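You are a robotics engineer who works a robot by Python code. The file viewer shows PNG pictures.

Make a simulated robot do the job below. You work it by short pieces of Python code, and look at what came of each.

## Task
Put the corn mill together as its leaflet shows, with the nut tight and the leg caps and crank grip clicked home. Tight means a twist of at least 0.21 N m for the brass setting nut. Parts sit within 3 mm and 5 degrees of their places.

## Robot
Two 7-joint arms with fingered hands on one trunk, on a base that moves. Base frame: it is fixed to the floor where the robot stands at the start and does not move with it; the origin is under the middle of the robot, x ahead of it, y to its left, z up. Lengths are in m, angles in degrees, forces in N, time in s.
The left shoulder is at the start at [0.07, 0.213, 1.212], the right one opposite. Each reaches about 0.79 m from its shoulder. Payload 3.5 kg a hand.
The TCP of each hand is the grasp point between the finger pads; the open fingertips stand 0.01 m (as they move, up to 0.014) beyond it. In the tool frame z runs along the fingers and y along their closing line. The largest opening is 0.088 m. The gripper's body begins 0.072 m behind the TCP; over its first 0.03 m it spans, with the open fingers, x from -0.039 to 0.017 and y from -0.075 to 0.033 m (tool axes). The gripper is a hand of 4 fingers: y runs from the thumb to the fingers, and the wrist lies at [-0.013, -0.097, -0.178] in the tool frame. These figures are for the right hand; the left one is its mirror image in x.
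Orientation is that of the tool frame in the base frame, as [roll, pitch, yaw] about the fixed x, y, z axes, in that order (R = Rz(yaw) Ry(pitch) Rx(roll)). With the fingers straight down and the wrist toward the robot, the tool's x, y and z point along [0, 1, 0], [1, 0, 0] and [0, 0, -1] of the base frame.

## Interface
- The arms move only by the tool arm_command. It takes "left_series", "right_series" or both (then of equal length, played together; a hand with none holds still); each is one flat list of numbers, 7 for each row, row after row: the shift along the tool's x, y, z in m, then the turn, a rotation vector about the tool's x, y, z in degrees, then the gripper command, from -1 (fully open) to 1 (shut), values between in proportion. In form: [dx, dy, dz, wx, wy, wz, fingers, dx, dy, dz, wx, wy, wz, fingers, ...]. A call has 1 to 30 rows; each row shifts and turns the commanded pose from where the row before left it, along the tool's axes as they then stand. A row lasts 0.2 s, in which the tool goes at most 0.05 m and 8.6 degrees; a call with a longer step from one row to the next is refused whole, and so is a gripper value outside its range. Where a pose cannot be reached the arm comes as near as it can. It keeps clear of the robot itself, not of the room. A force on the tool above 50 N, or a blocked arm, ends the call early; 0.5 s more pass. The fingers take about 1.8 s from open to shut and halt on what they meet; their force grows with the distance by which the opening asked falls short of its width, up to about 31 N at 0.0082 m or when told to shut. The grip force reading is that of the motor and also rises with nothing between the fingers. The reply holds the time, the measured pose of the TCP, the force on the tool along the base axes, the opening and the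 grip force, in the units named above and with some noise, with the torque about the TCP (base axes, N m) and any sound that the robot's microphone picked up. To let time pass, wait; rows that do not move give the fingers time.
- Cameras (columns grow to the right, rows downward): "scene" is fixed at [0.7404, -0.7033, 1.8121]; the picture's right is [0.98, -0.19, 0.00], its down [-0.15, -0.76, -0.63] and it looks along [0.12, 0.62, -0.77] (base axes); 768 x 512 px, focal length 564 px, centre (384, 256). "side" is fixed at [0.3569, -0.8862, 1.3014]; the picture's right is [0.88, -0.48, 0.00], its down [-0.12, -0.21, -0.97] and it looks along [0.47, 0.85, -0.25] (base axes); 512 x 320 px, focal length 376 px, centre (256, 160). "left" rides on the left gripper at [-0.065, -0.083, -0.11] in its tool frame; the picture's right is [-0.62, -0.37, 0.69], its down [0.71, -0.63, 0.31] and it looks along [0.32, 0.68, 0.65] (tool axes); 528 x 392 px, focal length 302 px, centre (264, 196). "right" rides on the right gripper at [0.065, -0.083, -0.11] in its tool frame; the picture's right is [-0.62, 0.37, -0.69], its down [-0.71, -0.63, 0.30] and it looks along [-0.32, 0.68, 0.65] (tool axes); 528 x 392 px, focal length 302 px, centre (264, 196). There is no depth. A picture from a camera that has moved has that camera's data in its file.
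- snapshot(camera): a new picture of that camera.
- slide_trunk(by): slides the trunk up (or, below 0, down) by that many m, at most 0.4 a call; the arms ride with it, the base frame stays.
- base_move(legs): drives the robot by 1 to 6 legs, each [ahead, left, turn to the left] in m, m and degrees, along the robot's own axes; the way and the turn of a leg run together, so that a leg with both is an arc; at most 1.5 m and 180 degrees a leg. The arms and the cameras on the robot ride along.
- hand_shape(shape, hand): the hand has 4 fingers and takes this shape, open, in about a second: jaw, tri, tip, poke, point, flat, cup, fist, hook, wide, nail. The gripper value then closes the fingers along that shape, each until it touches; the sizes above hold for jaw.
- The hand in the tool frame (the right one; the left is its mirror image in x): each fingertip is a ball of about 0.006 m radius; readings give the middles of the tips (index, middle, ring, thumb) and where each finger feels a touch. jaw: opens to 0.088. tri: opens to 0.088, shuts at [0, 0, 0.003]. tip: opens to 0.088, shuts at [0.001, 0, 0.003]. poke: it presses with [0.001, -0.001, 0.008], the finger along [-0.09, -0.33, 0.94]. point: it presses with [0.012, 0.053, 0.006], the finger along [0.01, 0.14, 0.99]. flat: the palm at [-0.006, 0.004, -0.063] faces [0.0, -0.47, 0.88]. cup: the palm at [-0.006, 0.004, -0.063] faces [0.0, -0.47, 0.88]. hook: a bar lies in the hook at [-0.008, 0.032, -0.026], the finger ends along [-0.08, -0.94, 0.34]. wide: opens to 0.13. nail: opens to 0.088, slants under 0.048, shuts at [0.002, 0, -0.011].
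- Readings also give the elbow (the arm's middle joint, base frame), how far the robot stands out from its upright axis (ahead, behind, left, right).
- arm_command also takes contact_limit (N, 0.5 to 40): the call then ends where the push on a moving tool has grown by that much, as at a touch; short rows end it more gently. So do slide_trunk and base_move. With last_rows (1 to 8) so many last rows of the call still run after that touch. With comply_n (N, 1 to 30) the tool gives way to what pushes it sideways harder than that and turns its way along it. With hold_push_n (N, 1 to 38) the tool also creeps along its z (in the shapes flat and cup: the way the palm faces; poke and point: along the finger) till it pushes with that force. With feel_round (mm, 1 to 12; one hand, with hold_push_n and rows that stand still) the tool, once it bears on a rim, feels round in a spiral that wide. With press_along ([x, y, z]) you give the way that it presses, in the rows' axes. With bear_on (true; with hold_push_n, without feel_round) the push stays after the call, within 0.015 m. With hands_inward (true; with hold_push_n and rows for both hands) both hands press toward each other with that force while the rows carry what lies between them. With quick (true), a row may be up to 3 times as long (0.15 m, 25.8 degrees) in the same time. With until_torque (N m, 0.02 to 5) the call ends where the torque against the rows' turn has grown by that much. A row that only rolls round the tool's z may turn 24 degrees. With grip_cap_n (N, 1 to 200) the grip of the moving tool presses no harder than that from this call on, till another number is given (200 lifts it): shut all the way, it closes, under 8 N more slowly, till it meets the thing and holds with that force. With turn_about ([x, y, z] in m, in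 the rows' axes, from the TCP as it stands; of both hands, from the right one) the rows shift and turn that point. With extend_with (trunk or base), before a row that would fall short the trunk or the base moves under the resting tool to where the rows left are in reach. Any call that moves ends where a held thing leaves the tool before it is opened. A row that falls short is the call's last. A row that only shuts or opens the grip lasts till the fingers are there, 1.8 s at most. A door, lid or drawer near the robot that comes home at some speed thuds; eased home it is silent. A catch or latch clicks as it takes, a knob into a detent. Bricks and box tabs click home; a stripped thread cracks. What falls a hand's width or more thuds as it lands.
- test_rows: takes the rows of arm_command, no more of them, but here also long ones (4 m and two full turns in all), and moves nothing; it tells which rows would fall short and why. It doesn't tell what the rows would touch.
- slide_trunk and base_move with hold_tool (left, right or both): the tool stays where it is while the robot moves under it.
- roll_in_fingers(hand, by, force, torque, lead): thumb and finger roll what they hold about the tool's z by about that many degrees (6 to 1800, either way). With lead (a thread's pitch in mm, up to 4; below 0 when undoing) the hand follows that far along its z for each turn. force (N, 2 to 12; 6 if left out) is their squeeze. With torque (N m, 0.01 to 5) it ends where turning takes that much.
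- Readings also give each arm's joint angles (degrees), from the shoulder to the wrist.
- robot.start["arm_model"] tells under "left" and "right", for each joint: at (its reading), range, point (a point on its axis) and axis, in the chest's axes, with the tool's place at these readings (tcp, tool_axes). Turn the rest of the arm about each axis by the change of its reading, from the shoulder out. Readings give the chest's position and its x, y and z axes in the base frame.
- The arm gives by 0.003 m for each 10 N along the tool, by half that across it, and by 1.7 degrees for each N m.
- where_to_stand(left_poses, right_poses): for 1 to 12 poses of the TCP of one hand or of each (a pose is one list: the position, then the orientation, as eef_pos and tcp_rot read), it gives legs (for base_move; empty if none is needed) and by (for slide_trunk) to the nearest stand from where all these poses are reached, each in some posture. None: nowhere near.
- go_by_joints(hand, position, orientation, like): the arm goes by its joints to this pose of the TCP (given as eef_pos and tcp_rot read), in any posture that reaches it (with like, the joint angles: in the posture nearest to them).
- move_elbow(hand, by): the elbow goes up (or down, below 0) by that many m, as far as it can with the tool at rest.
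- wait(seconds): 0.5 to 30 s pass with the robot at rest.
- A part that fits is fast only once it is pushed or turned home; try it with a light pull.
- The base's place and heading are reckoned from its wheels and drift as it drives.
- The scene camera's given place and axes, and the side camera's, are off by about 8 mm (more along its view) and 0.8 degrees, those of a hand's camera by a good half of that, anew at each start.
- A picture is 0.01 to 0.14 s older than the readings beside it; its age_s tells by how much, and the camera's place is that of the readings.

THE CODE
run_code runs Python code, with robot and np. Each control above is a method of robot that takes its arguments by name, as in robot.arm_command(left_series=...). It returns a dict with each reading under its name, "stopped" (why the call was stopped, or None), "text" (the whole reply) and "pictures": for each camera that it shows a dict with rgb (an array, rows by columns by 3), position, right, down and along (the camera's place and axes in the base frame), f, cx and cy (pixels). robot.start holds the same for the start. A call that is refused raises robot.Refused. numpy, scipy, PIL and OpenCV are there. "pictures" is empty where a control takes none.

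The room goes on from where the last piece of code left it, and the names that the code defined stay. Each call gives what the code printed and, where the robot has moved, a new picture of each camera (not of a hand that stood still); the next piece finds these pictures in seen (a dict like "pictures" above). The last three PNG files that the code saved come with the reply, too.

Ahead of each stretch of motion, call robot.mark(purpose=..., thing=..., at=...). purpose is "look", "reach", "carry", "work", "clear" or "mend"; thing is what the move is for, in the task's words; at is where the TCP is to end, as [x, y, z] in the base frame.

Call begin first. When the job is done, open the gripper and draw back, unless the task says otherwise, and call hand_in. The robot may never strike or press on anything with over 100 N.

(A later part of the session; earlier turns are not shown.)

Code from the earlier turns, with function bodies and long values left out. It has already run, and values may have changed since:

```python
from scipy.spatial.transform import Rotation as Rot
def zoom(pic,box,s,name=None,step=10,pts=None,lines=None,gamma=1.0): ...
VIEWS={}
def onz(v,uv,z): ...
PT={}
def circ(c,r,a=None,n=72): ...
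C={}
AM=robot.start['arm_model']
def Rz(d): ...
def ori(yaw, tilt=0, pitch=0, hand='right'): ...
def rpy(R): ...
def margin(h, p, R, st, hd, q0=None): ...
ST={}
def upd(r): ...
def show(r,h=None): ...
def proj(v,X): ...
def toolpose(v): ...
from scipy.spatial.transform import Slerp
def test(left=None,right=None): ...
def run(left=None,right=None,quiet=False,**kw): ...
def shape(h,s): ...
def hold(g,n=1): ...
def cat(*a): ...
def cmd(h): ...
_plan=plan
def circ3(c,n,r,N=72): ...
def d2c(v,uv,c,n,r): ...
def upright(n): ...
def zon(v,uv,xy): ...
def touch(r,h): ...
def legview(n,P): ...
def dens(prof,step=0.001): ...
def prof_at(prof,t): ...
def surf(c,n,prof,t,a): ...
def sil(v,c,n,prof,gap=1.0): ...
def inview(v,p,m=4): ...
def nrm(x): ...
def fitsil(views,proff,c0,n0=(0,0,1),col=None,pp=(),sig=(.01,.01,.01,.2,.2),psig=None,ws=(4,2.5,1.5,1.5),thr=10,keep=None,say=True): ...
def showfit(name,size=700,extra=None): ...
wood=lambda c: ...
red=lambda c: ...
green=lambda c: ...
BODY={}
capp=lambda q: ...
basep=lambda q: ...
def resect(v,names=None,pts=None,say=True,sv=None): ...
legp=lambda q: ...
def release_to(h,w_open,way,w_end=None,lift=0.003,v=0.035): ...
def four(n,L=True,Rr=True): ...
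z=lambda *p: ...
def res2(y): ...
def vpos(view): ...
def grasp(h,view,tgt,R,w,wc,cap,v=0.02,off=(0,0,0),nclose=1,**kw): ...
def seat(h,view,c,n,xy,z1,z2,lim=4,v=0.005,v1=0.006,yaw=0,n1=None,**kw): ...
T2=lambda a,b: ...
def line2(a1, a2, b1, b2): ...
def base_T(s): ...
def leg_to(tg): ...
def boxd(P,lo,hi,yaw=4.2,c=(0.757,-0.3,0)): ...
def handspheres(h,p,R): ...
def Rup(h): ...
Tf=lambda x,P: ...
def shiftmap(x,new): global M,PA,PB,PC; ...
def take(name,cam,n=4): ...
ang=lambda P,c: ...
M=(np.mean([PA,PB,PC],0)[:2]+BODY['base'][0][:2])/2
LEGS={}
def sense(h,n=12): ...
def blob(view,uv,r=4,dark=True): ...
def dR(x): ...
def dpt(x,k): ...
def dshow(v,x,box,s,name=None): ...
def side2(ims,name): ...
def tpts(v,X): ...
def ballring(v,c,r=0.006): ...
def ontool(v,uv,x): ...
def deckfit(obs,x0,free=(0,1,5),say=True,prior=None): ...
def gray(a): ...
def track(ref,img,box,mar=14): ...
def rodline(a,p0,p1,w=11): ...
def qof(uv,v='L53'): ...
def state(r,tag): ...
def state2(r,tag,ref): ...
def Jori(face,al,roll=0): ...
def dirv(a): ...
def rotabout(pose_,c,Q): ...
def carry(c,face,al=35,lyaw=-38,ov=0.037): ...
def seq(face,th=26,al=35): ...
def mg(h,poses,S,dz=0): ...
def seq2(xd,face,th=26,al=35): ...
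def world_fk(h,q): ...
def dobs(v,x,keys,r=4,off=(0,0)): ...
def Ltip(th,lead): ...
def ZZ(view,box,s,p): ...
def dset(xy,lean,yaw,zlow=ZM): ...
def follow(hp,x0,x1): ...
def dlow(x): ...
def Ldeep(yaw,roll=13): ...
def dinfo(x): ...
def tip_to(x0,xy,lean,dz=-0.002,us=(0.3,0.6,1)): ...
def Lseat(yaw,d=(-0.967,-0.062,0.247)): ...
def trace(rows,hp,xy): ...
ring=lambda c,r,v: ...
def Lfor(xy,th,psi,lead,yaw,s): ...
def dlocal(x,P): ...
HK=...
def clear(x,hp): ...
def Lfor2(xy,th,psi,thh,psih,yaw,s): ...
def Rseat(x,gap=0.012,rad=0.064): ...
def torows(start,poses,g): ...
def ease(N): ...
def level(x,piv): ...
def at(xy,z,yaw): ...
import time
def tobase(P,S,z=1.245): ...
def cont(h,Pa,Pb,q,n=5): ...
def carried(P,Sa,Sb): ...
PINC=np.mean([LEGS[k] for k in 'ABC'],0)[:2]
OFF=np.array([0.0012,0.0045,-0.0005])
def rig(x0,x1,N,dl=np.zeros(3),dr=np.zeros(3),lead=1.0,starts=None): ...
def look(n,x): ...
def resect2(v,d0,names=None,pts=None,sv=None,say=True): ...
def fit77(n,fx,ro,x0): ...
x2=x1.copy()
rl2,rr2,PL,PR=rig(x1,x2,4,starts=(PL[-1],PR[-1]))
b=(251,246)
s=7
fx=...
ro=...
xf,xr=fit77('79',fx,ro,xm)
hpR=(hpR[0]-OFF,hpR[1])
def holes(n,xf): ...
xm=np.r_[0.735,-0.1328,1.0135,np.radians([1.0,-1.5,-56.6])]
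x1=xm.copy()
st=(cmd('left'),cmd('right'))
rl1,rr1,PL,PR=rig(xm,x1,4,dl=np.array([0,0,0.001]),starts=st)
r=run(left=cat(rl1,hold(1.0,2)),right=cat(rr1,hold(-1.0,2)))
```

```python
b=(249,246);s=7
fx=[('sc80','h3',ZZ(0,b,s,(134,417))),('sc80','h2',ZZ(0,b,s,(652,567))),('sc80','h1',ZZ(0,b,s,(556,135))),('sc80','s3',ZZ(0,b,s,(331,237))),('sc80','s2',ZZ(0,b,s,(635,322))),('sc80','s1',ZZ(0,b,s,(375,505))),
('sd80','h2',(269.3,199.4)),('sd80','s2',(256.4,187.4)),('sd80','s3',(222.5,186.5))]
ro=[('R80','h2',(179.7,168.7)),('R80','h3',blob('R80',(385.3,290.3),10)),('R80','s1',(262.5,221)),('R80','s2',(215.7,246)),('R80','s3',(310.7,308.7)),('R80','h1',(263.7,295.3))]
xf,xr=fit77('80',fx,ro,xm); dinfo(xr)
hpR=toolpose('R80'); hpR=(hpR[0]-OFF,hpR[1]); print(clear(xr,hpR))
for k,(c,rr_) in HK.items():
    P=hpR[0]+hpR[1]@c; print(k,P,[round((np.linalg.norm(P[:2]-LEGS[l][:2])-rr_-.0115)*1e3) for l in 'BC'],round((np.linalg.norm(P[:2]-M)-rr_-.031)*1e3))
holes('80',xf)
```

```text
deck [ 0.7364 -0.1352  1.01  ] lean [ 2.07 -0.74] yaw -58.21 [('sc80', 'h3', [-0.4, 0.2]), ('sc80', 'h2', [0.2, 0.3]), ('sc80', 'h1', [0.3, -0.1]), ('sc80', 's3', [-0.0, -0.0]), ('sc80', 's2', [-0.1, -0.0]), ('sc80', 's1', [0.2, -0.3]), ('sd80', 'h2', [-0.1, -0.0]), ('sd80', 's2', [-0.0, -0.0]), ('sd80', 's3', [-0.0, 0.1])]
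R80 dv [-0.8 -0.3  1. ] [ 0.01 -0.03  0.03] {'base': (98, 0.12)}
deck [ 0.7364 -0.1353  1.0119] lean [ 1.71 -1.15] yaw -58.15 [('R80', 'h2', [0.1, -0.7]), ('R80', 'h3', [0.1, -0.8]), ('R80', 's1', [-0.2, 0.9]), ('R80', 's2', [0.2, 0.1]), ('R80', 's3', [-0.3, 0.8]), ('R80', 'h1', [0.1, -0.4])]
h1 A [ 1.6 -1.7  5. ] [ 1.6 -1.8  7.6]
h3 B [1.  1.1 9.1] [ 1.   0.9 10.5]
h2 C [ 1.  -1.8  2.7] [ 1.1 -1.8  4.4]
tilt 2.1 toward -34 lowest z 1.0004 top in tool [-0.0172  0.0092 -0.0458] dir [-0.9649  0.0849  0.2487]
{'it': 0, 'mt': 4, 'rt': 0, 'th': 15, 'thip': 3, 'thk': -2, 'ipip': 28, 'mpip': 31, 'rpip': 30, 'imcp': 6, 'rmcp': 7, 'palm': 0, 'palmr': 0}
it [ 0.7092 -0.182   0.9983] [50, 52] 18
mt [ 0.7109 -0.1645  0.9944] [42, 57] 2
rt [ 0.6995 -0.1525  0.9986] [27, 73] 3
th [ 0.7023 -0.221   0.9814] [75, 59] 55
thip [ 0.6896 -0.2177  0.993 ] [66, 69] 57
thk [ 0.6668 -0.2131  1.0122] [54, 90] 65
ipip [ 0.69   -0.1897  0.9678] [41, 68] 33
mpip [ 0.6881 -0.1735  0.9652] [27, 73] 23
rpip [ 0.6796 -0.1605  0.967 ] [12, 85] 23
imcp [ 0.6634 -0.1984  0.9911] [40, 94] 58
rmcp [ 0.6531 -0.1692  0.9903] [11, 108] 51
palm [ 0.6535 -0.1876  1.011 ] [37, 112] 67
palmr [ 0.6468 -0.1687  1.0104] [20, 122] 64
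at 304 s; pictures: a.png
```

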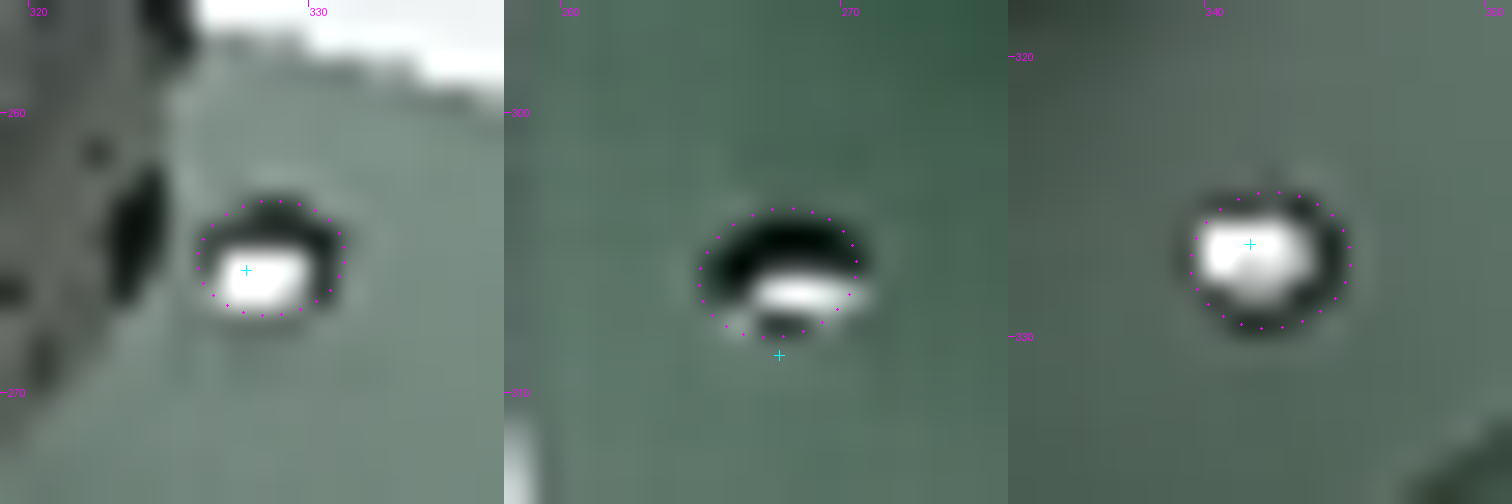

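```python
xm=np.r_[0.7364,-0.1352,1.011,np.radians([1.9,-0.95,-58.2])]
x1=np.r_[0.7352,-0.1352,0.9935,np.radians([0.3,-0.1,-57.8])]
rl1,rr1,PL,PR=rig(xm,x1,7,lead=0.6)
robot.mark(purpose='carry',thing='deck plate',at=[float(v) for v in PR[-1][0]])
r=run(left=cat(rl1,hold(1.0,2)),right=cat(rr1,hold(-1.0,2)),contact_limit=7)
touch(r,'left'); touch(r,'right'); print(r.get('left_mean force'),r.get('right_mean force'))
four('81',L=False); xS=at(PINC,0.995,-57.6); look('81',xS)
```

```text
t 306.7 stopped None
  > left joints allow a turn about the tool's z of: [40.0, -180.0]
  > right joints allow a turn about the tool's z of: [120.0, -130.0]
  left [0.7227, -0.1856, 1.1226] [19.0, 75.5, -76.8] F [1.9, 3.8, 1.8] T [0.2, -0.12, -0.09] w 0.0 g 30.9 q [85.8, 1.3, 40.0, 74.2, -62.2, 50.8, -0.1] el [0.6628, 0.2152, 1.2116]
   cam-tcp [ 0.7234 -0.1842  1.122 ] [ 18.98  75.52 -76.8 ]
t 306.7 stopped None
  > left joints allow a turn about the tool's z of: [40.0, -180.0]
  > right joints allow a turn about the tool's z of: [120.0, -130.0]
  right [0.713, -0.1693, 1.0131] [-75.7, -3.3, -69.7] F [-3.4, -3.3, -5.2] T [-0.03, 0.06, 0.03] w 0.0399 g 0.0 q [80.2, 51.1, 66.2, 97.8, -7.6, 0.7, 75.4] el [0.2686, -0.2823, 1.2095]
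   cam-tcp [ 0.7122 -0.1683  1.0121] [-75.79  -3.25 -69.71]
[[-0.0054, -0.0004, -0.055], [0.0088, -0.0013, -0.0568], [0.023, -0.0034, -0.0626], [-0.0427, 0.041, -0.0352]] ['left_touch: [[-0.0086, 0.0129, -0.0513], [0.0082, 0.0028, -0.0568], [0.0224, 0.011, -0.0582], [-0.0225, 0.009, -0.0525]]']
[[0.0063, 0.0282, -0.013], [-0.0081, 0.0306, -0.0094], [-0.023, 0.0257, -0.0135], [0.0405, 0.0411, -0.0346]] ['right_touch: [[0.0086, 0.0243, -0.0093], -, [-0.0233, 0.0218, -0.0124], [0.0304, 0.016, -0.0455]]']
[2.27, 3.26, 2.01] [-2.55, -3.18, -5.76]
at 307 s; pictures: scene, right, left, side, a.png, b.png
```

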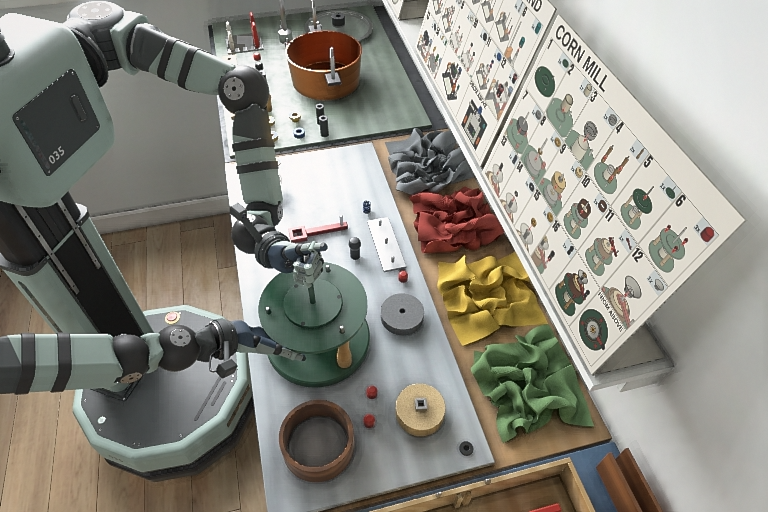

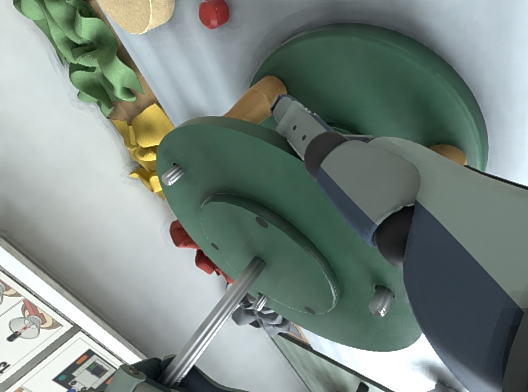

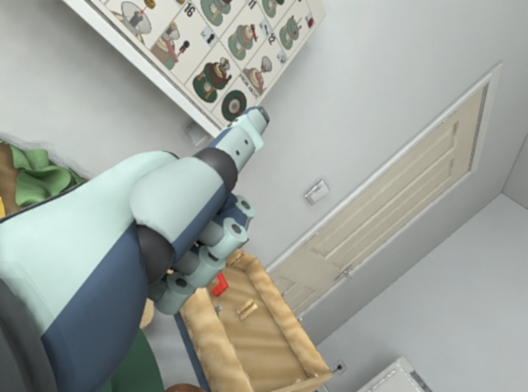

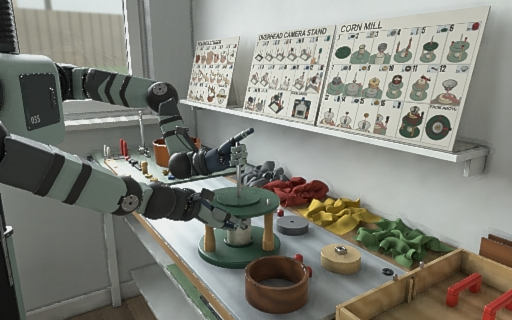

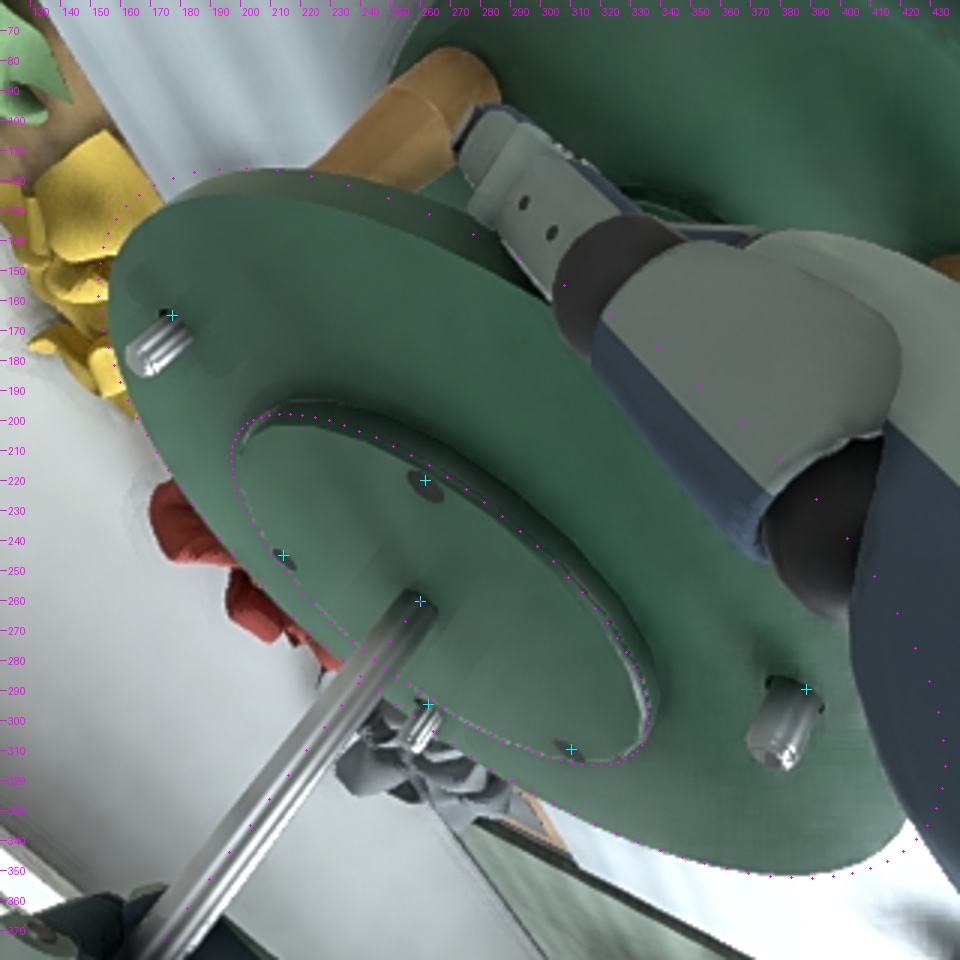

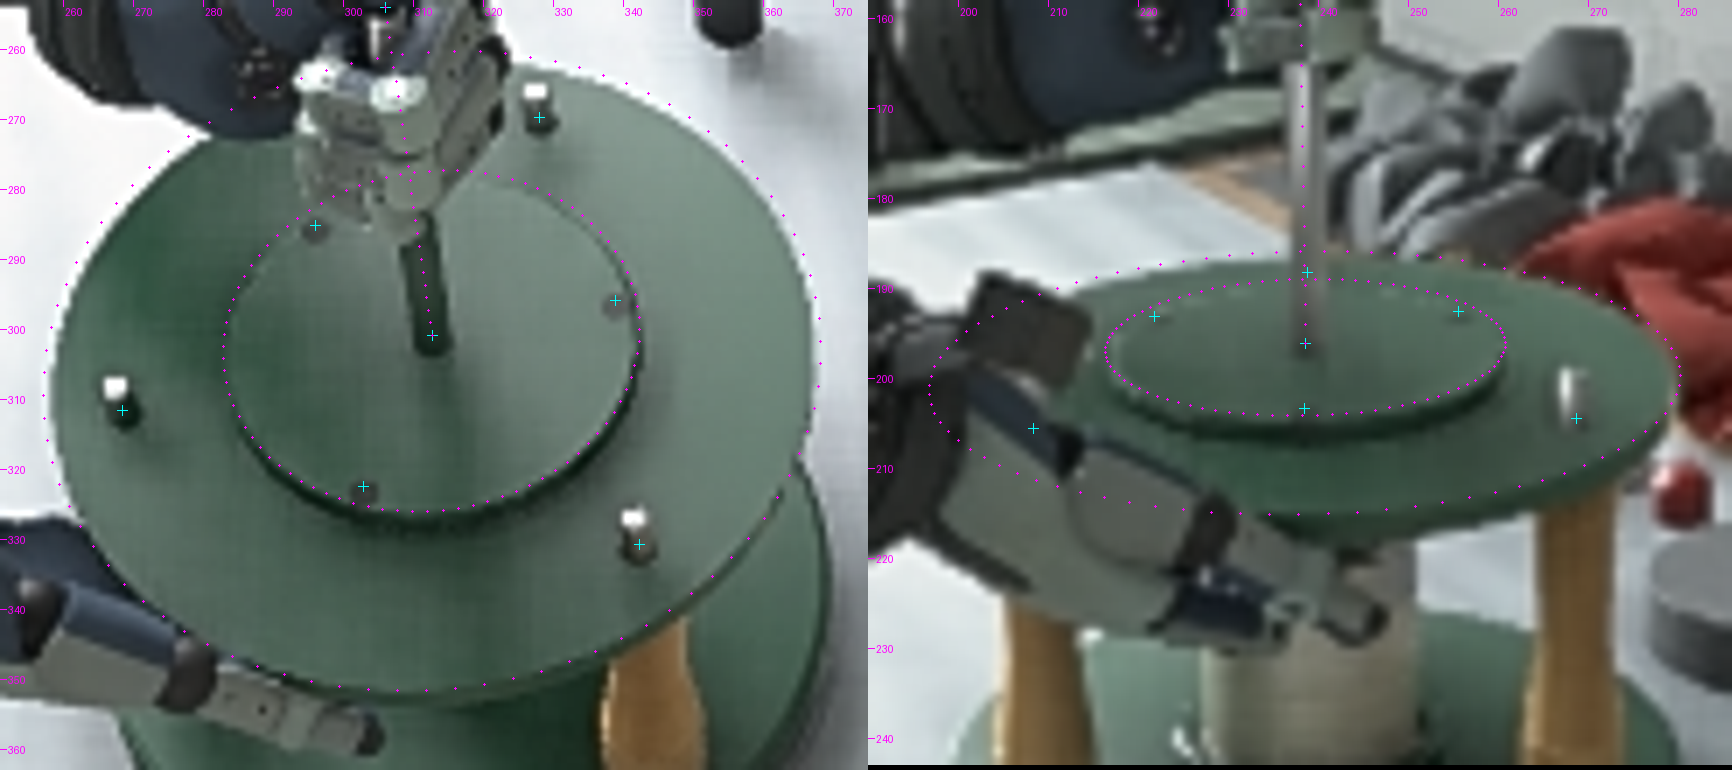

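```python
SW=(0.263,-0.061,3.0); S0=np.array(ST['robot x, y, heading']); print(S0, ST['chest position'])
def back(P,Sa,Sb):  # pose wanted at stand Sb -> same pose relative to the base at stand Sa
    Q=Rz(Sa[2]-Sb[2]); return (np.r_[Sa[:2],0]+Q@(np.array(P[0])-np.r_[Sb[:2],0]),Q@P[1])
stw=np.array([SW[0]+0.003,SW[1],1.243])
qR=np.array([126,43,18,76,3,-52,-99.])
print('q seeds',AM['left']['at'],AM['right']['at'])
for nm,h,p,yaws in [('cap2','right',PT['cap2'],(0,15,25,35)),('cap3','right',PT['cap3'],(0,15,25,35)),('B','right',LEGS['B'],(15,25,35,50)),('C','right',LEGS['C'],(15,25,35,50)),('cap1','left',PT['cap1'],(-40,-27,-15,0)),('A','left',LEGS['A'],(-40,-27,-15,0))]:
    o=[]
    for y in yaws:
        best=max((margin(h,p,ori(y,hand=h),stw,SW[2],s) for s in ([qR,np.array([100,50,50,95,20,-30,-65.])] if h=='right' else [np.array(ST['left_joint angles']),np.array(AM['left']['at'])])),key=lambda t:t[0])
        o.append((y,int(best[0]),np.round(best[1]).astype(int).tolist()))
    print(nm,o)
side2([zoom(VIEWS['sc81'],(560,60,768,400),3)],'a.png')
```

```text
[  0.2481   0.224  -30.    ] [0.2534, 0.2175, 1.2551]
q seeds [162.01, 43.85, 43.46, 119.38, 60.43, -11.61, -21.58] [153.19, 25.16, 42.46, 109.62, 49.35, -11.23, -11.5]
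cap2 [(0, 44, [89, 47, 63, 99, 38, 34, -44]), (15, 46, [74, 54, 84, 97, 36, 27, -72]), (25, 49, [75, 55, 83, 95, 34, 19, -82]), (35, 51, [81, 54, 74, 92, 29, 8, -89])]
cap3 [(0, 42, [70, 60, 89, 101, 41, 36, -61]), (15, 45, [60, 62, 102, 99, 39, 25, -82]), (25, 47, [67, 63, 93, 96, 35, 15, -90]), (35, 51, [73, 62, 84, 93, 33, 5, -97])]
B [(15, 3, [107, 30, 73, 141, 79, 33, 8]), (25, 3, [94, 40, 88, 140, 80, 34, -14]), (35, 5, [81, 46, 103, 139, 79, 31, -35]), (50, 8, [71, 50, 114, 135, 73, 22, -62])]
C [(15, 27, [109, 46, 66, 117, 54, 24, -36]), (25, 29, [98, 51, 79, 115, 55, 21, -54]), (35, 31, [98, 53, 78, 113, 50, 13, -66]), (50, 36, [99, 54, 76, 108, 46, 1, -83])]
cap1 [(-40, 18, [83, -4, 46, 29, 17, -24, -67]), (-27, 21, [79, -2, 74, 31, 35, -3, -81]), (-15, 22, [68, 0, 113, 33, 39, 29, -103]), (0, 20, [63, -2, 121, 36, 33, 46, -100])]
A [(-40, 40, [105, 18, 68, 100, 42, 12, -52]), (-27, 35, [107, 14, 67, 101, 48, 18, -35]), (-15, 29, [112, 7, 62, 101, 51, 18, -15]), (0, 22, [113, 0, 62, 97, 62, 17, 4])]
at 307 s; pictures: a.png
```

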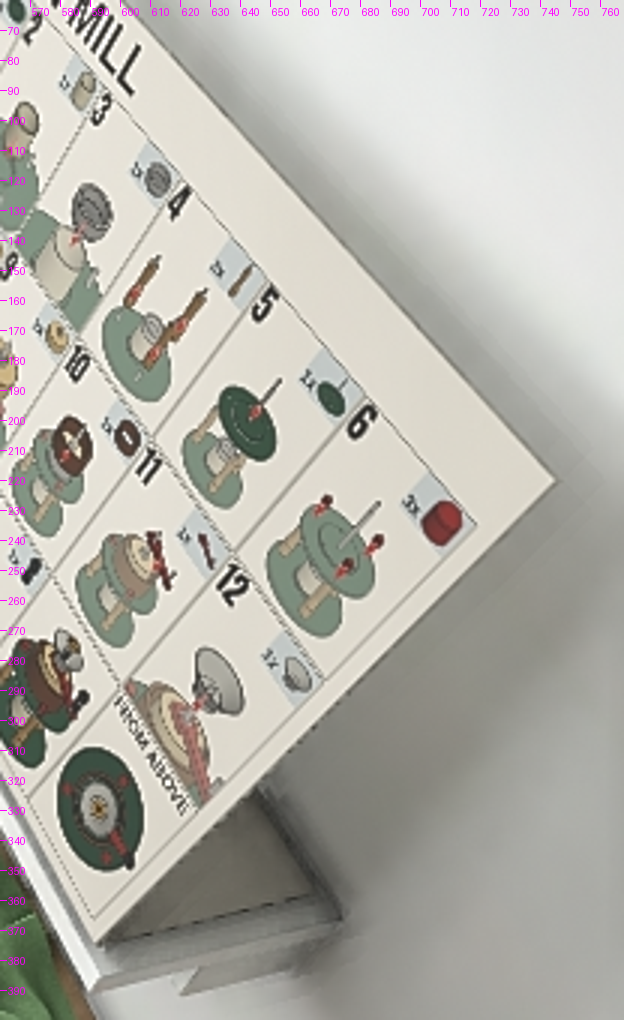

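```python
Mx=np.r_[PINC]
def P3(xy,z): return np.array([xy[0],xy[1],z])
POS={'right':{'cap':(P3(PT['cap2'],.882),[ori(y) for y in(0,25)]),'C':(P3(LEGS['C'],1.02),[ori(y) for y in(20,40)]),'A':(P3(LEGS['A'],1.02),[ori(y) for y in(-10,)]),
 'bed':(P3(PT['bed'],.89),[ori(y,30) for y in(0,20)]),'run':(P3(PT['run'],.89),[ori(y,30) for y in(0,20)]),'hoop':(P3(C['hooptop'],.905),[ori(y,30) for y in(0,20)]),
 'top':(P3(Mx,1.165),[ori(y,30) for y in(0,20)]),'bw':(P3(PT['bw'],.875),[ori(y) for y in(-15,15)]),'top0':(P3(Mx,1.14),[ori(y) for y in(15,45)])},
'left':{'cap1':(P3(PT['cap1'],.882),[ori(y,hand='left') for y in(-30,)]),'B':(P3(LEGS['B'],1.02),[ori(y,hand='left') for y in(-50,)]),'wash':(P3(PT['wash'],.875),[ori(y,hand='left') for y in(-10,20)]),
'nut':(P3(PT['nut'],.88),[ori(y,hand='left') for y in(-10,20)]),'spring':(P3(PT['spring'],.89),[ori(y,hand='left') for y in(-20,10)]),'top0':(P3(Mx,1.15),[ori(y,hand='left') for y in(-45,-20)]),'crank':(P3((.77,.143),.88),[ori(-87,hand='left')])}}
SEED={'right':np.array([85,50,70,95,35,15,-70.]),'left':np.array([100,15,65,90,42,10,-50.])}
t0=time.time(); res=[]
for sx in(0.2,0.24):
  for sy in(-0.1,-0.04,0.02):
    for hd_ in(-12,-3,6):
        st=np.array([sx+0.003,sy,1.245]); o={}
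        for h in POS:
            for k,(p,Rs) in POS[h].items(): o[h[0]+k]=int(max(margin(h,p,R,st,hd_,SEED[h])[0] for R in Rs))
        res.append((min(o.values()),(sx,sy,hd_),o))
for r_ in res: print(r_[1],r_[0],' '.join('%s:%d'%kv for kv in r_[2].items()))
print(time.time()-t0)
```

```text
(0.2, -0.1, -12) -1 rcap:36 rC:38 rA:-1 rbed:-1 rrun:-1 rhoop:63 rtop:42 rbw:-1 rtop0:32 lcap1:38 lB:23 lwash:53 lnut:41 lspring:61 ltop0:38 lcrank:64
(0.2, -0.1, -3) -1 rcap:51 rC:49 rA:11 rbed:-1 rrun:27 rhoop:57 rtop:47 rbw:-1 rtop0:42 lcap1:-1 lB:31 lwash:64 lnut:48 lspring:50 ltop0:40 lcrank:54
(0.2, -0.1, 6) -1 rcap:61 rC:45 rA:20 rbed:39 rrun:49 rhoop:50 rtop:38 rbw:-1 rtop0:39 lcap1:-1 lB:36 lwash:70 lnut:52 lspring:29 ltop0:30 lcrank:36
(0.2, -0.04, -12) -1 rcap:41 rC:44 rA:12 rbed:-1 rrun:-1 rhoop:66 rtop:48 rbw:-1 rtop0:40 lcap1:29 lB:30 lwash:49 lnut:34 lspring:62 ltop0:38 lcrank:63
(0.2, -0.04, -3) -1 rcap:56 rC:54 rA:20 rbed:19 rrun:-1 rhoop:64 rtop:46 rbw:-1 rtop0:41 lcap1:-1 lB:35 lwash:53 lnut:37 lspring:48 ltop0:31 lcrank:54
(0.2, -0.04, 6) -1 rcap:63 rC:45 rA:26 rbed:46 rrun:39 rhoop:57 rtop:38 rbw:-1 rtop0:36 lcap1:-1 lB:26 lwash:59 lnut:42 lspring:26 ltop0:19 lcrank:38
(0.2, 0.02, -12) -1 rcap:46 rC:50 rA:20 rbed:-1 rrun:-1 rhoop:66 rtop:49 rbw:-1 rtop0:44 lcap1:-1 lB:34 lwash:40 lnut:25 lspring:61 ltop0:32 lcrank:62
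(0.2, 0.02, -3) -1 rcap:60 rC:54 rA:28 rbed:21 rrun:-1 rhoop:67 rtop:44 rbw:-1 rtop0:40 lcap1:-1 lB:25 lwash:45 lnut:28 lspring:47 ltop0:20 lcrank:50
(0.2, 0.02, 6) -1 rcap:67 rC:47 rA:33 rbed:48 rrun:11 rhoop:67 rtop:38 rbw:-1 rtop0:34 lcap1:-1 lB:14 lwash:51 lnut:34 lspring:23 ltop0:6 lcrank:33
(0.24, -0.1, -12) -1 rcap:44 rC:42 rA:4 rbed:-1 rrun:33 rhoop:55 rtop:46 rbw:-1 rtop0:37 lcap1:53 lB:14 lwash:46 lnut:36 lspring:69 ltop0:31 lcrank:60
(0.24, -0.1, -3) -1 rcap:56 rC:44 rA:11 rbed:31 rrun:53 rhoop:48 rtop:37 rbw:-1 rtop0:39 lcap1:35 lB:23 lwash:56 lnut:42 lspring:61 ltop0:39 lcrank:60
(0.24, -0.1, 6) -1 rcap:51 rC:35 rA:19 rbed:49 rrun:66 rhoop:42 rtop:28 rbw:41 rtop0:30 lcap1:-1 lB:31 lwash:61 lnut:45 lspring:46 ltop0:33 lcrank:49
(0.24, -0.04, -12) -1 rcap:50 rC:48 rA:13 rbed:16 rrun:14 rhoop:62 rtop:44 rbw:-1 rtop0:43 lcap1:46 lB:23 lwash:42 lnut:29 lspring:65 ltop0:36 lcrank:59
(0.24, -0.04, -3) -1 rcap:61 rC:43 rA:20 rbed:39 rrun:45 rhoop:54 rtop:36 rbw:-1 rtop0:36 lcap1:23 lB:31 lwash:46 lnut:31 lspring:60 ltop0:33 lcrank:58
(0.24, -0.04, 6) -1 rcap:52 rC:35 rA:24 rbed:57 rrun:59 rhoop:49 rtop:28 rbw:34 rtop0:28 lcap1:-1 lB:26 lwash:51 lnut:35 lspring:45 ltop0:23 lcrank:47
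(0.24, 0.02, -12) -1 rcap:54 rC:54 rA:21 rbed:24 rrun:-1 rhoop:70 rtop:46 rbw:-1 rtop0:43 lcap1:35 lB:31 lwash:33 lnut:20 lspring:63 ltop0:32 lcrank:56
(0.24, 0.02, -3) -1 rcap:64 rC:45 rA:28 rbed:46 rrun:29 rhoop:63 rtop:37 rbw:-1 rtop0:36 lcap1:-1 lB:24 lwash:37 lnut:23 lspring:54 ltop0:23 lcrank:56
(0.24, 0.02, 6) -1 rcap:56 rC:37 rA:31 rbed:63 rrun:47 rhoop:58 rtop:30 rbw:-1 rtop0:28 lcap1:-1 lB:15 lwash:42 lnut:26 lspring:40 ltop0:11 lcrank:43
39.73275113105774
at 307 s; pictures: none, as the robot has not moved
```

```python
SW=(0.26,-0.06,1.0)
cL,cR=cmd('left'),cmd('right')
# right: sink, then outward between the legs
a=cR[0]+[-0.002,-0.002,-0.008]; b_=a+0.05*dirv(222)+[0,0,-0.002]; c_=a+0.092*dirv(224)+[0,0,0.0]
r1=_plan('right',[(a,cR[1])],start=cR,n=3,ease=False)
r2=_plan('right',[(b_,None),(c_,None)],start=(a,cR[1]),n=8)
rr=cat(r1,r2)
la=cL[0]+cL[1]@np.array([0,0.002,-0.004])+[0,0,0.001]; lb=la+[0,0,0.07]
l1=_plan('left',[(la,cL[1])],start=cL,n=4,ease=False)
l2=_plan('left',[(lb,cL[1])],start=(la,cL[1]),n=5)
rl=cat(hold(-1.,2),l1,l2); rl[:,6]=-1
print(len(rl),len(rr))
robot.mark(purpose='clear',thing='deck plate',at=[float(v) for v in c_])
# first the fingers' opening with the right hand's sinking, then both draw away
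r=run(left=cat(hold(-1.,3),l1,hold(-1.,1)),right=cat(r1,r2[:5]))
touch(r,'left'); touch(r,'right')
```

```text
11 11
t 309.9 stopped None
  > left joints allow a turn about the tool's z of: [40.0, -170.0]
  > right joints allow a turn about the tool's z of: [120.0, -130.0]
  left [0.7246, -0.1826, 1.1226] [20.9, 75.4, -74.5] F [-0.3, 0.6, 0.6] T [0.0, -0.01, 0.02] w 0.0398 g 0.0 q [85.5, 1.4, 39.6, 73.5, -62.6, 50.6, -0.2] el [0.6657, 0.2142, 1.21]
   cam-tcp [ 0.7246 -0.1831  1.1211] [ 20.76  75.4  -74.75]
t 309.9 stopped None
  > left joints allow a turn about the tool's z of: [40.0, -170.0]
  > right joints allow a turn about the tool's z of: [120.0, -130.0]
  right [0.6651, -0.2091, 1.0042] [-75.7, -3.2, -69.9] F [0.3, -0.2, 0.6] T [0.0, 0.03, 0.02] w 0.0401 g 0.1 q [80.0, 59.6, 63.3, 98.7, -9.9, -6.7, 72.5] el [0.2275, -0.2866, 1.2135]
   cam-tcp [ 0.6635 -0.2087  1.0028] [-75.67  -3.17 -69.72]
[[-0.0064, 0.0281, -0.0144], [0.0089, 0.0315, -0.0091], [0.0239, 0.0263, -0.0131], [-0.0427, 0.041, -0.0352]] ['left_touch: [-, -, -, [-0.0214, 0.0075, -0.0506]]']
[[0.0072, 0.0282, -0.014], [-0.0081, 0.0306, -0.0094], [-0.0233, 0.0266, -0.0133], [0.0414, 0.0409, -0.0355]] []
at 310 s; pictures: scene, right, left, side
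```

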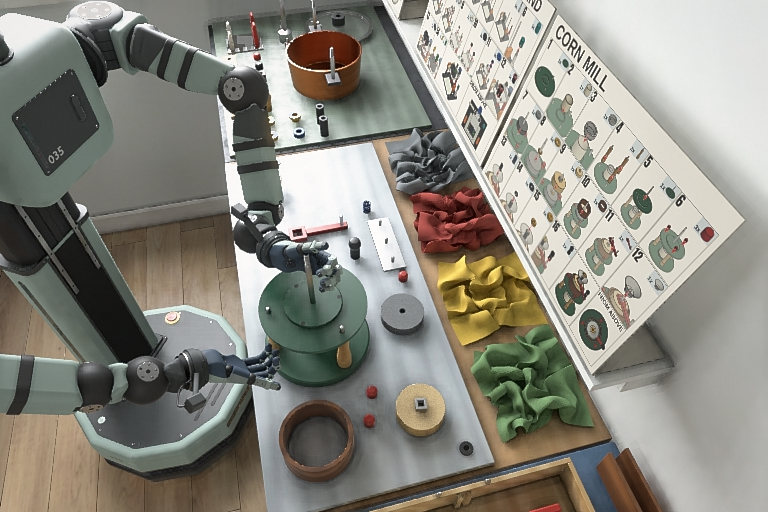

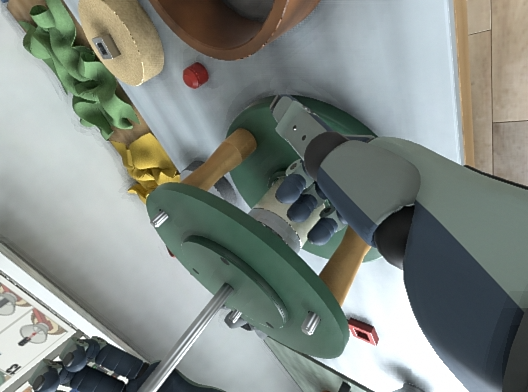

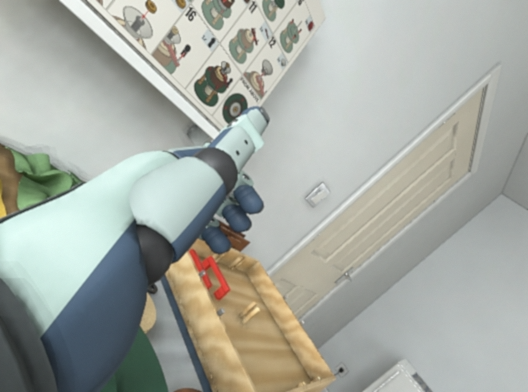

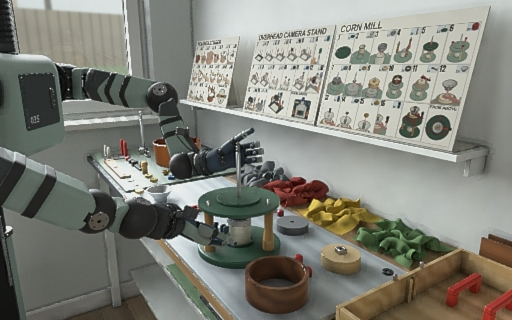

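```python
four('82',L=False)
S0=np.array(ST['robot x, y, heading']); stc=np.array(ST['chest position']); hd=S0[2]
cL,cR=cmd('left'),cmd('right')
gR=back((P3(PT['cap2'],1.07)+[-0.0,-0.02,0],ori(12)),S0,SW); gL=back((P3(PT['cap1'],1.12)+[-0.05,0.03,0],ori(-32,hand='left')),S0,SW)
print(gR[0],gL[0])
q0=np.array(ST['right_joint angles'])
m,q1=margin('right',gR[0],gR[1],stc,hd,SEED['right']); print(m,q1)
mids=[world_fk('right',q0+u*(q1-q0)) for u in(0.25,0.5,0.75)]
for m_ in mids: print(m_[0],rpy(m_[1]))
wR=[(cR[0]+0.03*dirv(225)+[0,0,0.002],cR[1]),(np.array([0.605,-0.262,1.045]),mids[0][1]),(np.array([0.59,-0.275,1.07]),mids[1][1]),(np.array([0.59,-0.275,1.075]),mids[2][1]),gR]
wL=[(cL[0]+[0,0,0.07]+cL[1]@np.array([0,0.001,-0.001]),cL[1]),(np.array([0.765,-0.14,1.215]),Slerp([0,1],Rot.from_matrix([cL[1],gL[1]]))(0.4).as_matrix()),(gL[0]+[0,0,0.02],gL[1])]
rr=_plan('right',wR,start=cR,wv=8.2); rl=_plan('left',wL,start=cL,v=0.025,wv=6); print(len(rr),len(rl))
N=max(len(rr),len(rl)); rr=_plan('right',wR,start=cR,wv=8.2,n=N); rl=_plan('left',wL,start=cL,v=0.025,wv=6,n=N)
def poses(start,rows):
    p,R=start; o=[]
    for w in np.array(rows).reshape(-1,7):
        p=p+R@w[:3]; R=R@Rot.from_rotvec(np.radians(w[3:6])).as_matrix(); o.append((p,R))
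    return o
HP=np.array([[x,y,z] for x in(-.039,-.01,.02,.048) for y in(-.044,0.01,.062) for z in(0,-.05,-.109)]+[[.065,-.083,-.11],[-.013,-.097,-.178]])
def millclear(h,P,pts=HP):
    s=np.array([1 if h=='right' else -1,1,1]); W=P[0]+(pts*s)@P[1].T; r=np.linalg.norm(W[:,:2]-PINC,axis=1)
    d1=np.hypot(np.clip(r-.0975,0,None),np.clip(W[:,2]-1.007,0,None)); d2=np.hypot(np.clip(r-.005,0,None),np.clip(W[:,2]-1.132,0,None)); return int(d1.min()*1e3),int(d2.min()*1e3),round(float(W[:,2].min()),3)
print([millclear('right',P) for P in poses(cR,rr)]); print([millclear('left',P) for P in poses(cL,rl)])
if N<=30: t=test(left=rl,right=rr)
```

```text
[ 0.6085 -0.2555  1.07  ] [ 0.8144 -0.0358  1.12  ]
37.46514333589387 [125.6431  47.4078  49.557  106.5349  44.8963   7.4262 -44.4777]
[ 0.6719 -0.1842  1.0204] [-91.9683 -32.8329 -47.0985]
[ 0.6634 -0.1799  1.0273] [-131.6448  -47.4482   -0.6249]
[ 0.6411 -0.2045  1.0389] [-169.6871  -31.4952   46.1708]
22 24
[(0, 83, 0.915), (11, 103, 0.917), (31, 123, 0.923), (48, 140, 0.933), (62, 155, 0.946), (75, 168, 0.961), (86, 175, 0.972), (96, 176, 0.978), (104, 175, 0.986), (111, 175, 0.994), (116, 174, 1.001), (118, 172, 1.008), (118, 169, 1.014), (118, 167, 1.021), (115, 164, 1.027), (112, 160, 1.034), (109, 157, 1.041), (105, 154, 1.047), (98, 148, 1.052), (91, 138, 1.058), (82, 127, 1.062), (73, 116, 1.066), (67, 108, 1.069), (64, 104, 1.07)]
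[(59, 2, 1.066), (82, 4, 1.089), (107, 8, 1.115), (120, 16, 1.128), (133, 26, 1.14), (145, 35, 1.153), (153, 39, 1.16), (155, 37, 1.163), (157, 33, 1.165), (159, 34, 1.167), (161, 39, 1.168), (162, 47, 1.17), (163, 57, 1.171), (163, 68, 1.171), (163, 76, 1.17), (162, 82, 1.169), (160, 84, 1.167), (158, 84, 1.164), (157, 76, 1.161), (156, 69, 1.157), (154, 65, 1.152), (147, 65, 1.147), (137, 63, 1.142), (133, 63, 1.14)]
TEST every row is in reach
left fingertips at the last pose, as now bent (base frame): [[0.821, -0.064, 1.154], [0.836, -0.06, 1.149], [0.848, -0.048, 1.153], [0.796, -0.091, 1.175]]
right fingertips at the last pose, as now bent (base frame): [[0.637, -0.258, 1.084], [0.635, -0.273, 1.079], [0.625, -0.287, 1.083], [0.661, -0.229, 1.105]]
at 310 s; pictures: scene, side
```

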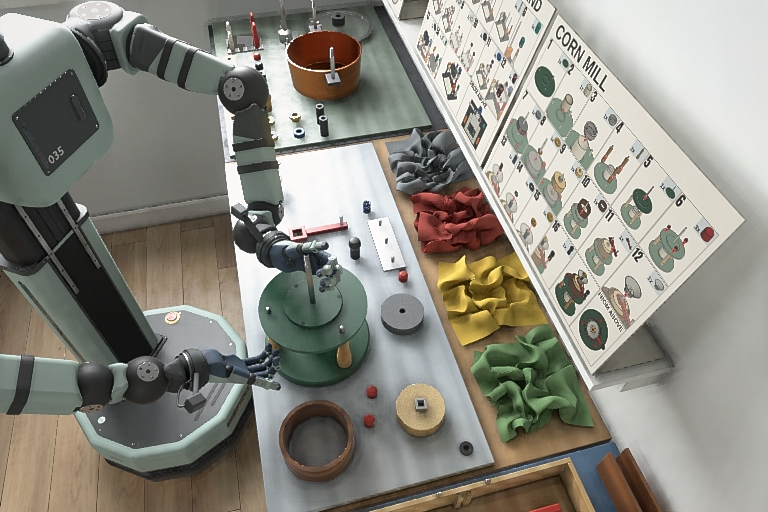

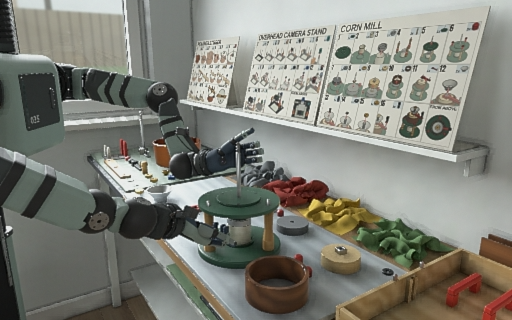

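```python
robot.mark(purpose='clear',thing='deck plate',at=[float(v) for v in gR[0]])
r=run(left=rl,right=rr)
if r['stopped'] is None:
    robot.mark(purpose='reach',thing='leg cap',at=[float(v) for v in carried(r['right_eef_pos'],S0,SW)])
    lg=leg_to(SW); print(lg)
    r=upd(robot.base_move(legs=[lg])); show(r); print(r['robot x, y, heading'],r['chest position'])
    shape('right','tri'); shape('left','tri')
    four('83')
```

```text
t 315.2 stopped None
  > left joints allow a turn about the tool's z of: [60.0, -50.0]
  > right joints allow a turn about the tool's z of: [120.0, -230.0]
  left [0.8152, -0.0339, 1.1405] [-180.0, -0.2, 26.8] F [0.6, -0.2, -0.1] T [-0.02, 0.02, 0.0] w 0.0398 g 0.1 q [138.6, 0.2, 15.5, 81.6, -4.5, -23.6, -21.8] el [0.5964, 0.2578, 1.4485]
   cam-tcp [ 0.8147 -0.0352  1.1398] [-179.86   -0.14   26.78]
t 315.2 stopped None
  > left joints allow a turn about the tool's z of: [60.0, -50.0]
  > right joints allow a turn about the tool's z of: [120.0, -230.0]
  right [0.6078, -0.254, 1.0698] [179.9, 0.0, 71.3] F [-0.7, 0.9, -0.3] T [0.0, -0.02, 0.01] w 0.0401 g 0.0 q [131.1, 46.0, 44.4, 107.8, 42.6, 5.3, -42.6] el [0.2564, -0.2608, 1.3728]
   cam-tcp [ 0.6065 -0.2532  1.0698] [-179.97    0.02   71.07]
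[0.0836454068146875, -0.27532033008366597, 31.0]
t 317.8 stopped None
  left [0.8775, -0.0068, 1.1399] [-179.9, 0.0, 57.0] F [-0.1, 0.3, -0.4] T [0.02, 0.0, 0.01] w 0.0398 g 0.2 q [138.4, 0.2, 15.6, 81.4, -4.4, -23.9, -21.5] el [0.5464, 0.1396, 1.4473]
  right [0.8079, -0.3014, 1.0687] [-179.9, -0.2, 101.1] F [-0.2, 0.7, 0.3] T [-0.02, 0.01, 0.01] w 0.0401 g 0.1 q [131.0, 46.0, 44.4, 107.7, 42.6, 5.1, -42.5] el [0.5056, -0.4763, 1.3748]
[0.257, -0.0656, 0.1] [0.2637, -0.0687, 1.2466]
right tri 0.0825 [[0.0074, 0.0495, 0.0023], [-0.007, 0.0482, 0.0024], [-0.0218, -0.0046, -0.0433], [0.0065, -0.0451, 0.0032]]
left tri 0.0822 [[-0.0074, 0.05, 0.0024], [0.0082, 0.049, 0.0034], [0.0203, -0.0051, -0.0439], [-0.0064, -0.0471, 0.0027]]
at 320 s; pictures: scene, right, left, side
```

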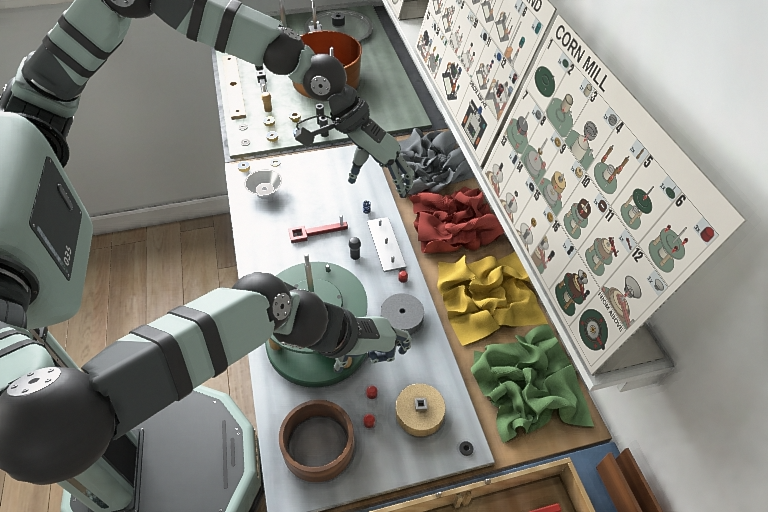

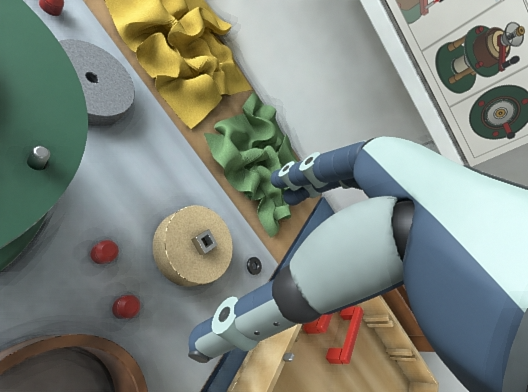

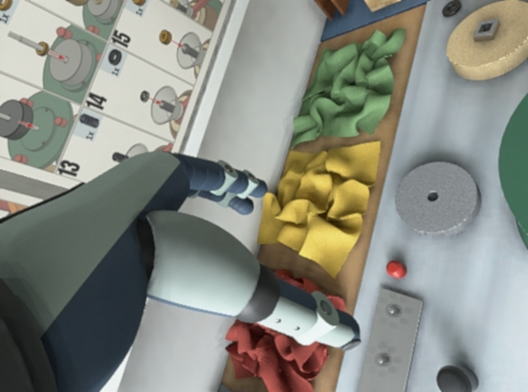

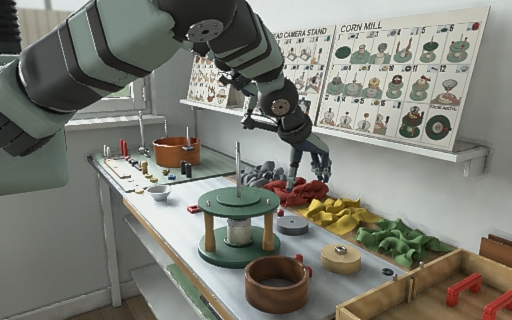

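```python
pairs=[]
for v,ks in(('R83',['cap1','cap2','cap3']),('L83',['cap1'])):
    for k in ks:
        c,n,pf,col=BODY[k]; uv=proj(v,c+[0,0,.009]); a=VIEWS[v]['rgb'].astype(int); red=(a[...,0]>1.7*a[...,1])&(a[...,0]>1.7*a[...,2])&(a[...,0]>60)
        ys,xs=np.nonzero(red); d=np.hypot(xs-uv[0],ys-uv[1]); m=d<24; g=onz(v,(xs[m].mean()+.5,ys[m].mean()+.5),c[2]+.009); g[2]=c[2]
        cc,_,_=fitsil([v],pf,g,n,col=col,sig=(.01,.01,.00001,.0001,.0001),say=False); print(v,k,cc,(cc-c)*1e3); pairs.append((v,k,c,cc))
for v,k,uv in[('R83','bed',(92.5,77)),('L83','bed',(433,196.5)),('R83','bw',(254.5,265)),('L83','bw',(452,7))]:
    print(v,k,(onz(v,uv,PT[k][2])-PT[k])*1e3)
side2([zoom(VIEWS['R83'],(0,0,280,330),2.6,pts=[proj('R83',PT[k]) for k in('bed','run','bw','cap1','cap2','cap3')]+[proj('R83',LEGS['C'])]),zoom(VIEWS['L83'],(340,0,528,392),2.2,pts=[proj('L83',PT[k]) for k in('bed','run','bw','cap1','grip')])],'a.png')
zoom(VIEWS['R83'],(400,0,528,150),6,'b.png')
```

```text
R83 cap1 [ 0.9291 -0.0235  0.8714] [ 0.0961 -2.1716  0.    ]
R83 cap2 [ 0.8156 -0.2666  0.8714] [-0.324  -1.0517  0.    ]
R83 cap3 [ 0.8006 -0.3184  0.8717] [-0.2452 -0.7536  0.    ]
L83 cap1 [ 0.9289 -0.0235  0.8714] [-0.0667 -2.1267 -0.    ]
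R83 bed [ 0.5512 -1.5732  0.    ]
L83 bed [-0.4869 -2.1771  0.    ]
R83 bw [-0.9437 -0.0741  0.    ]
L83 bw [-1.133 -4.57   0.   ]
at 320 s; pictures: a.png, b.png
```

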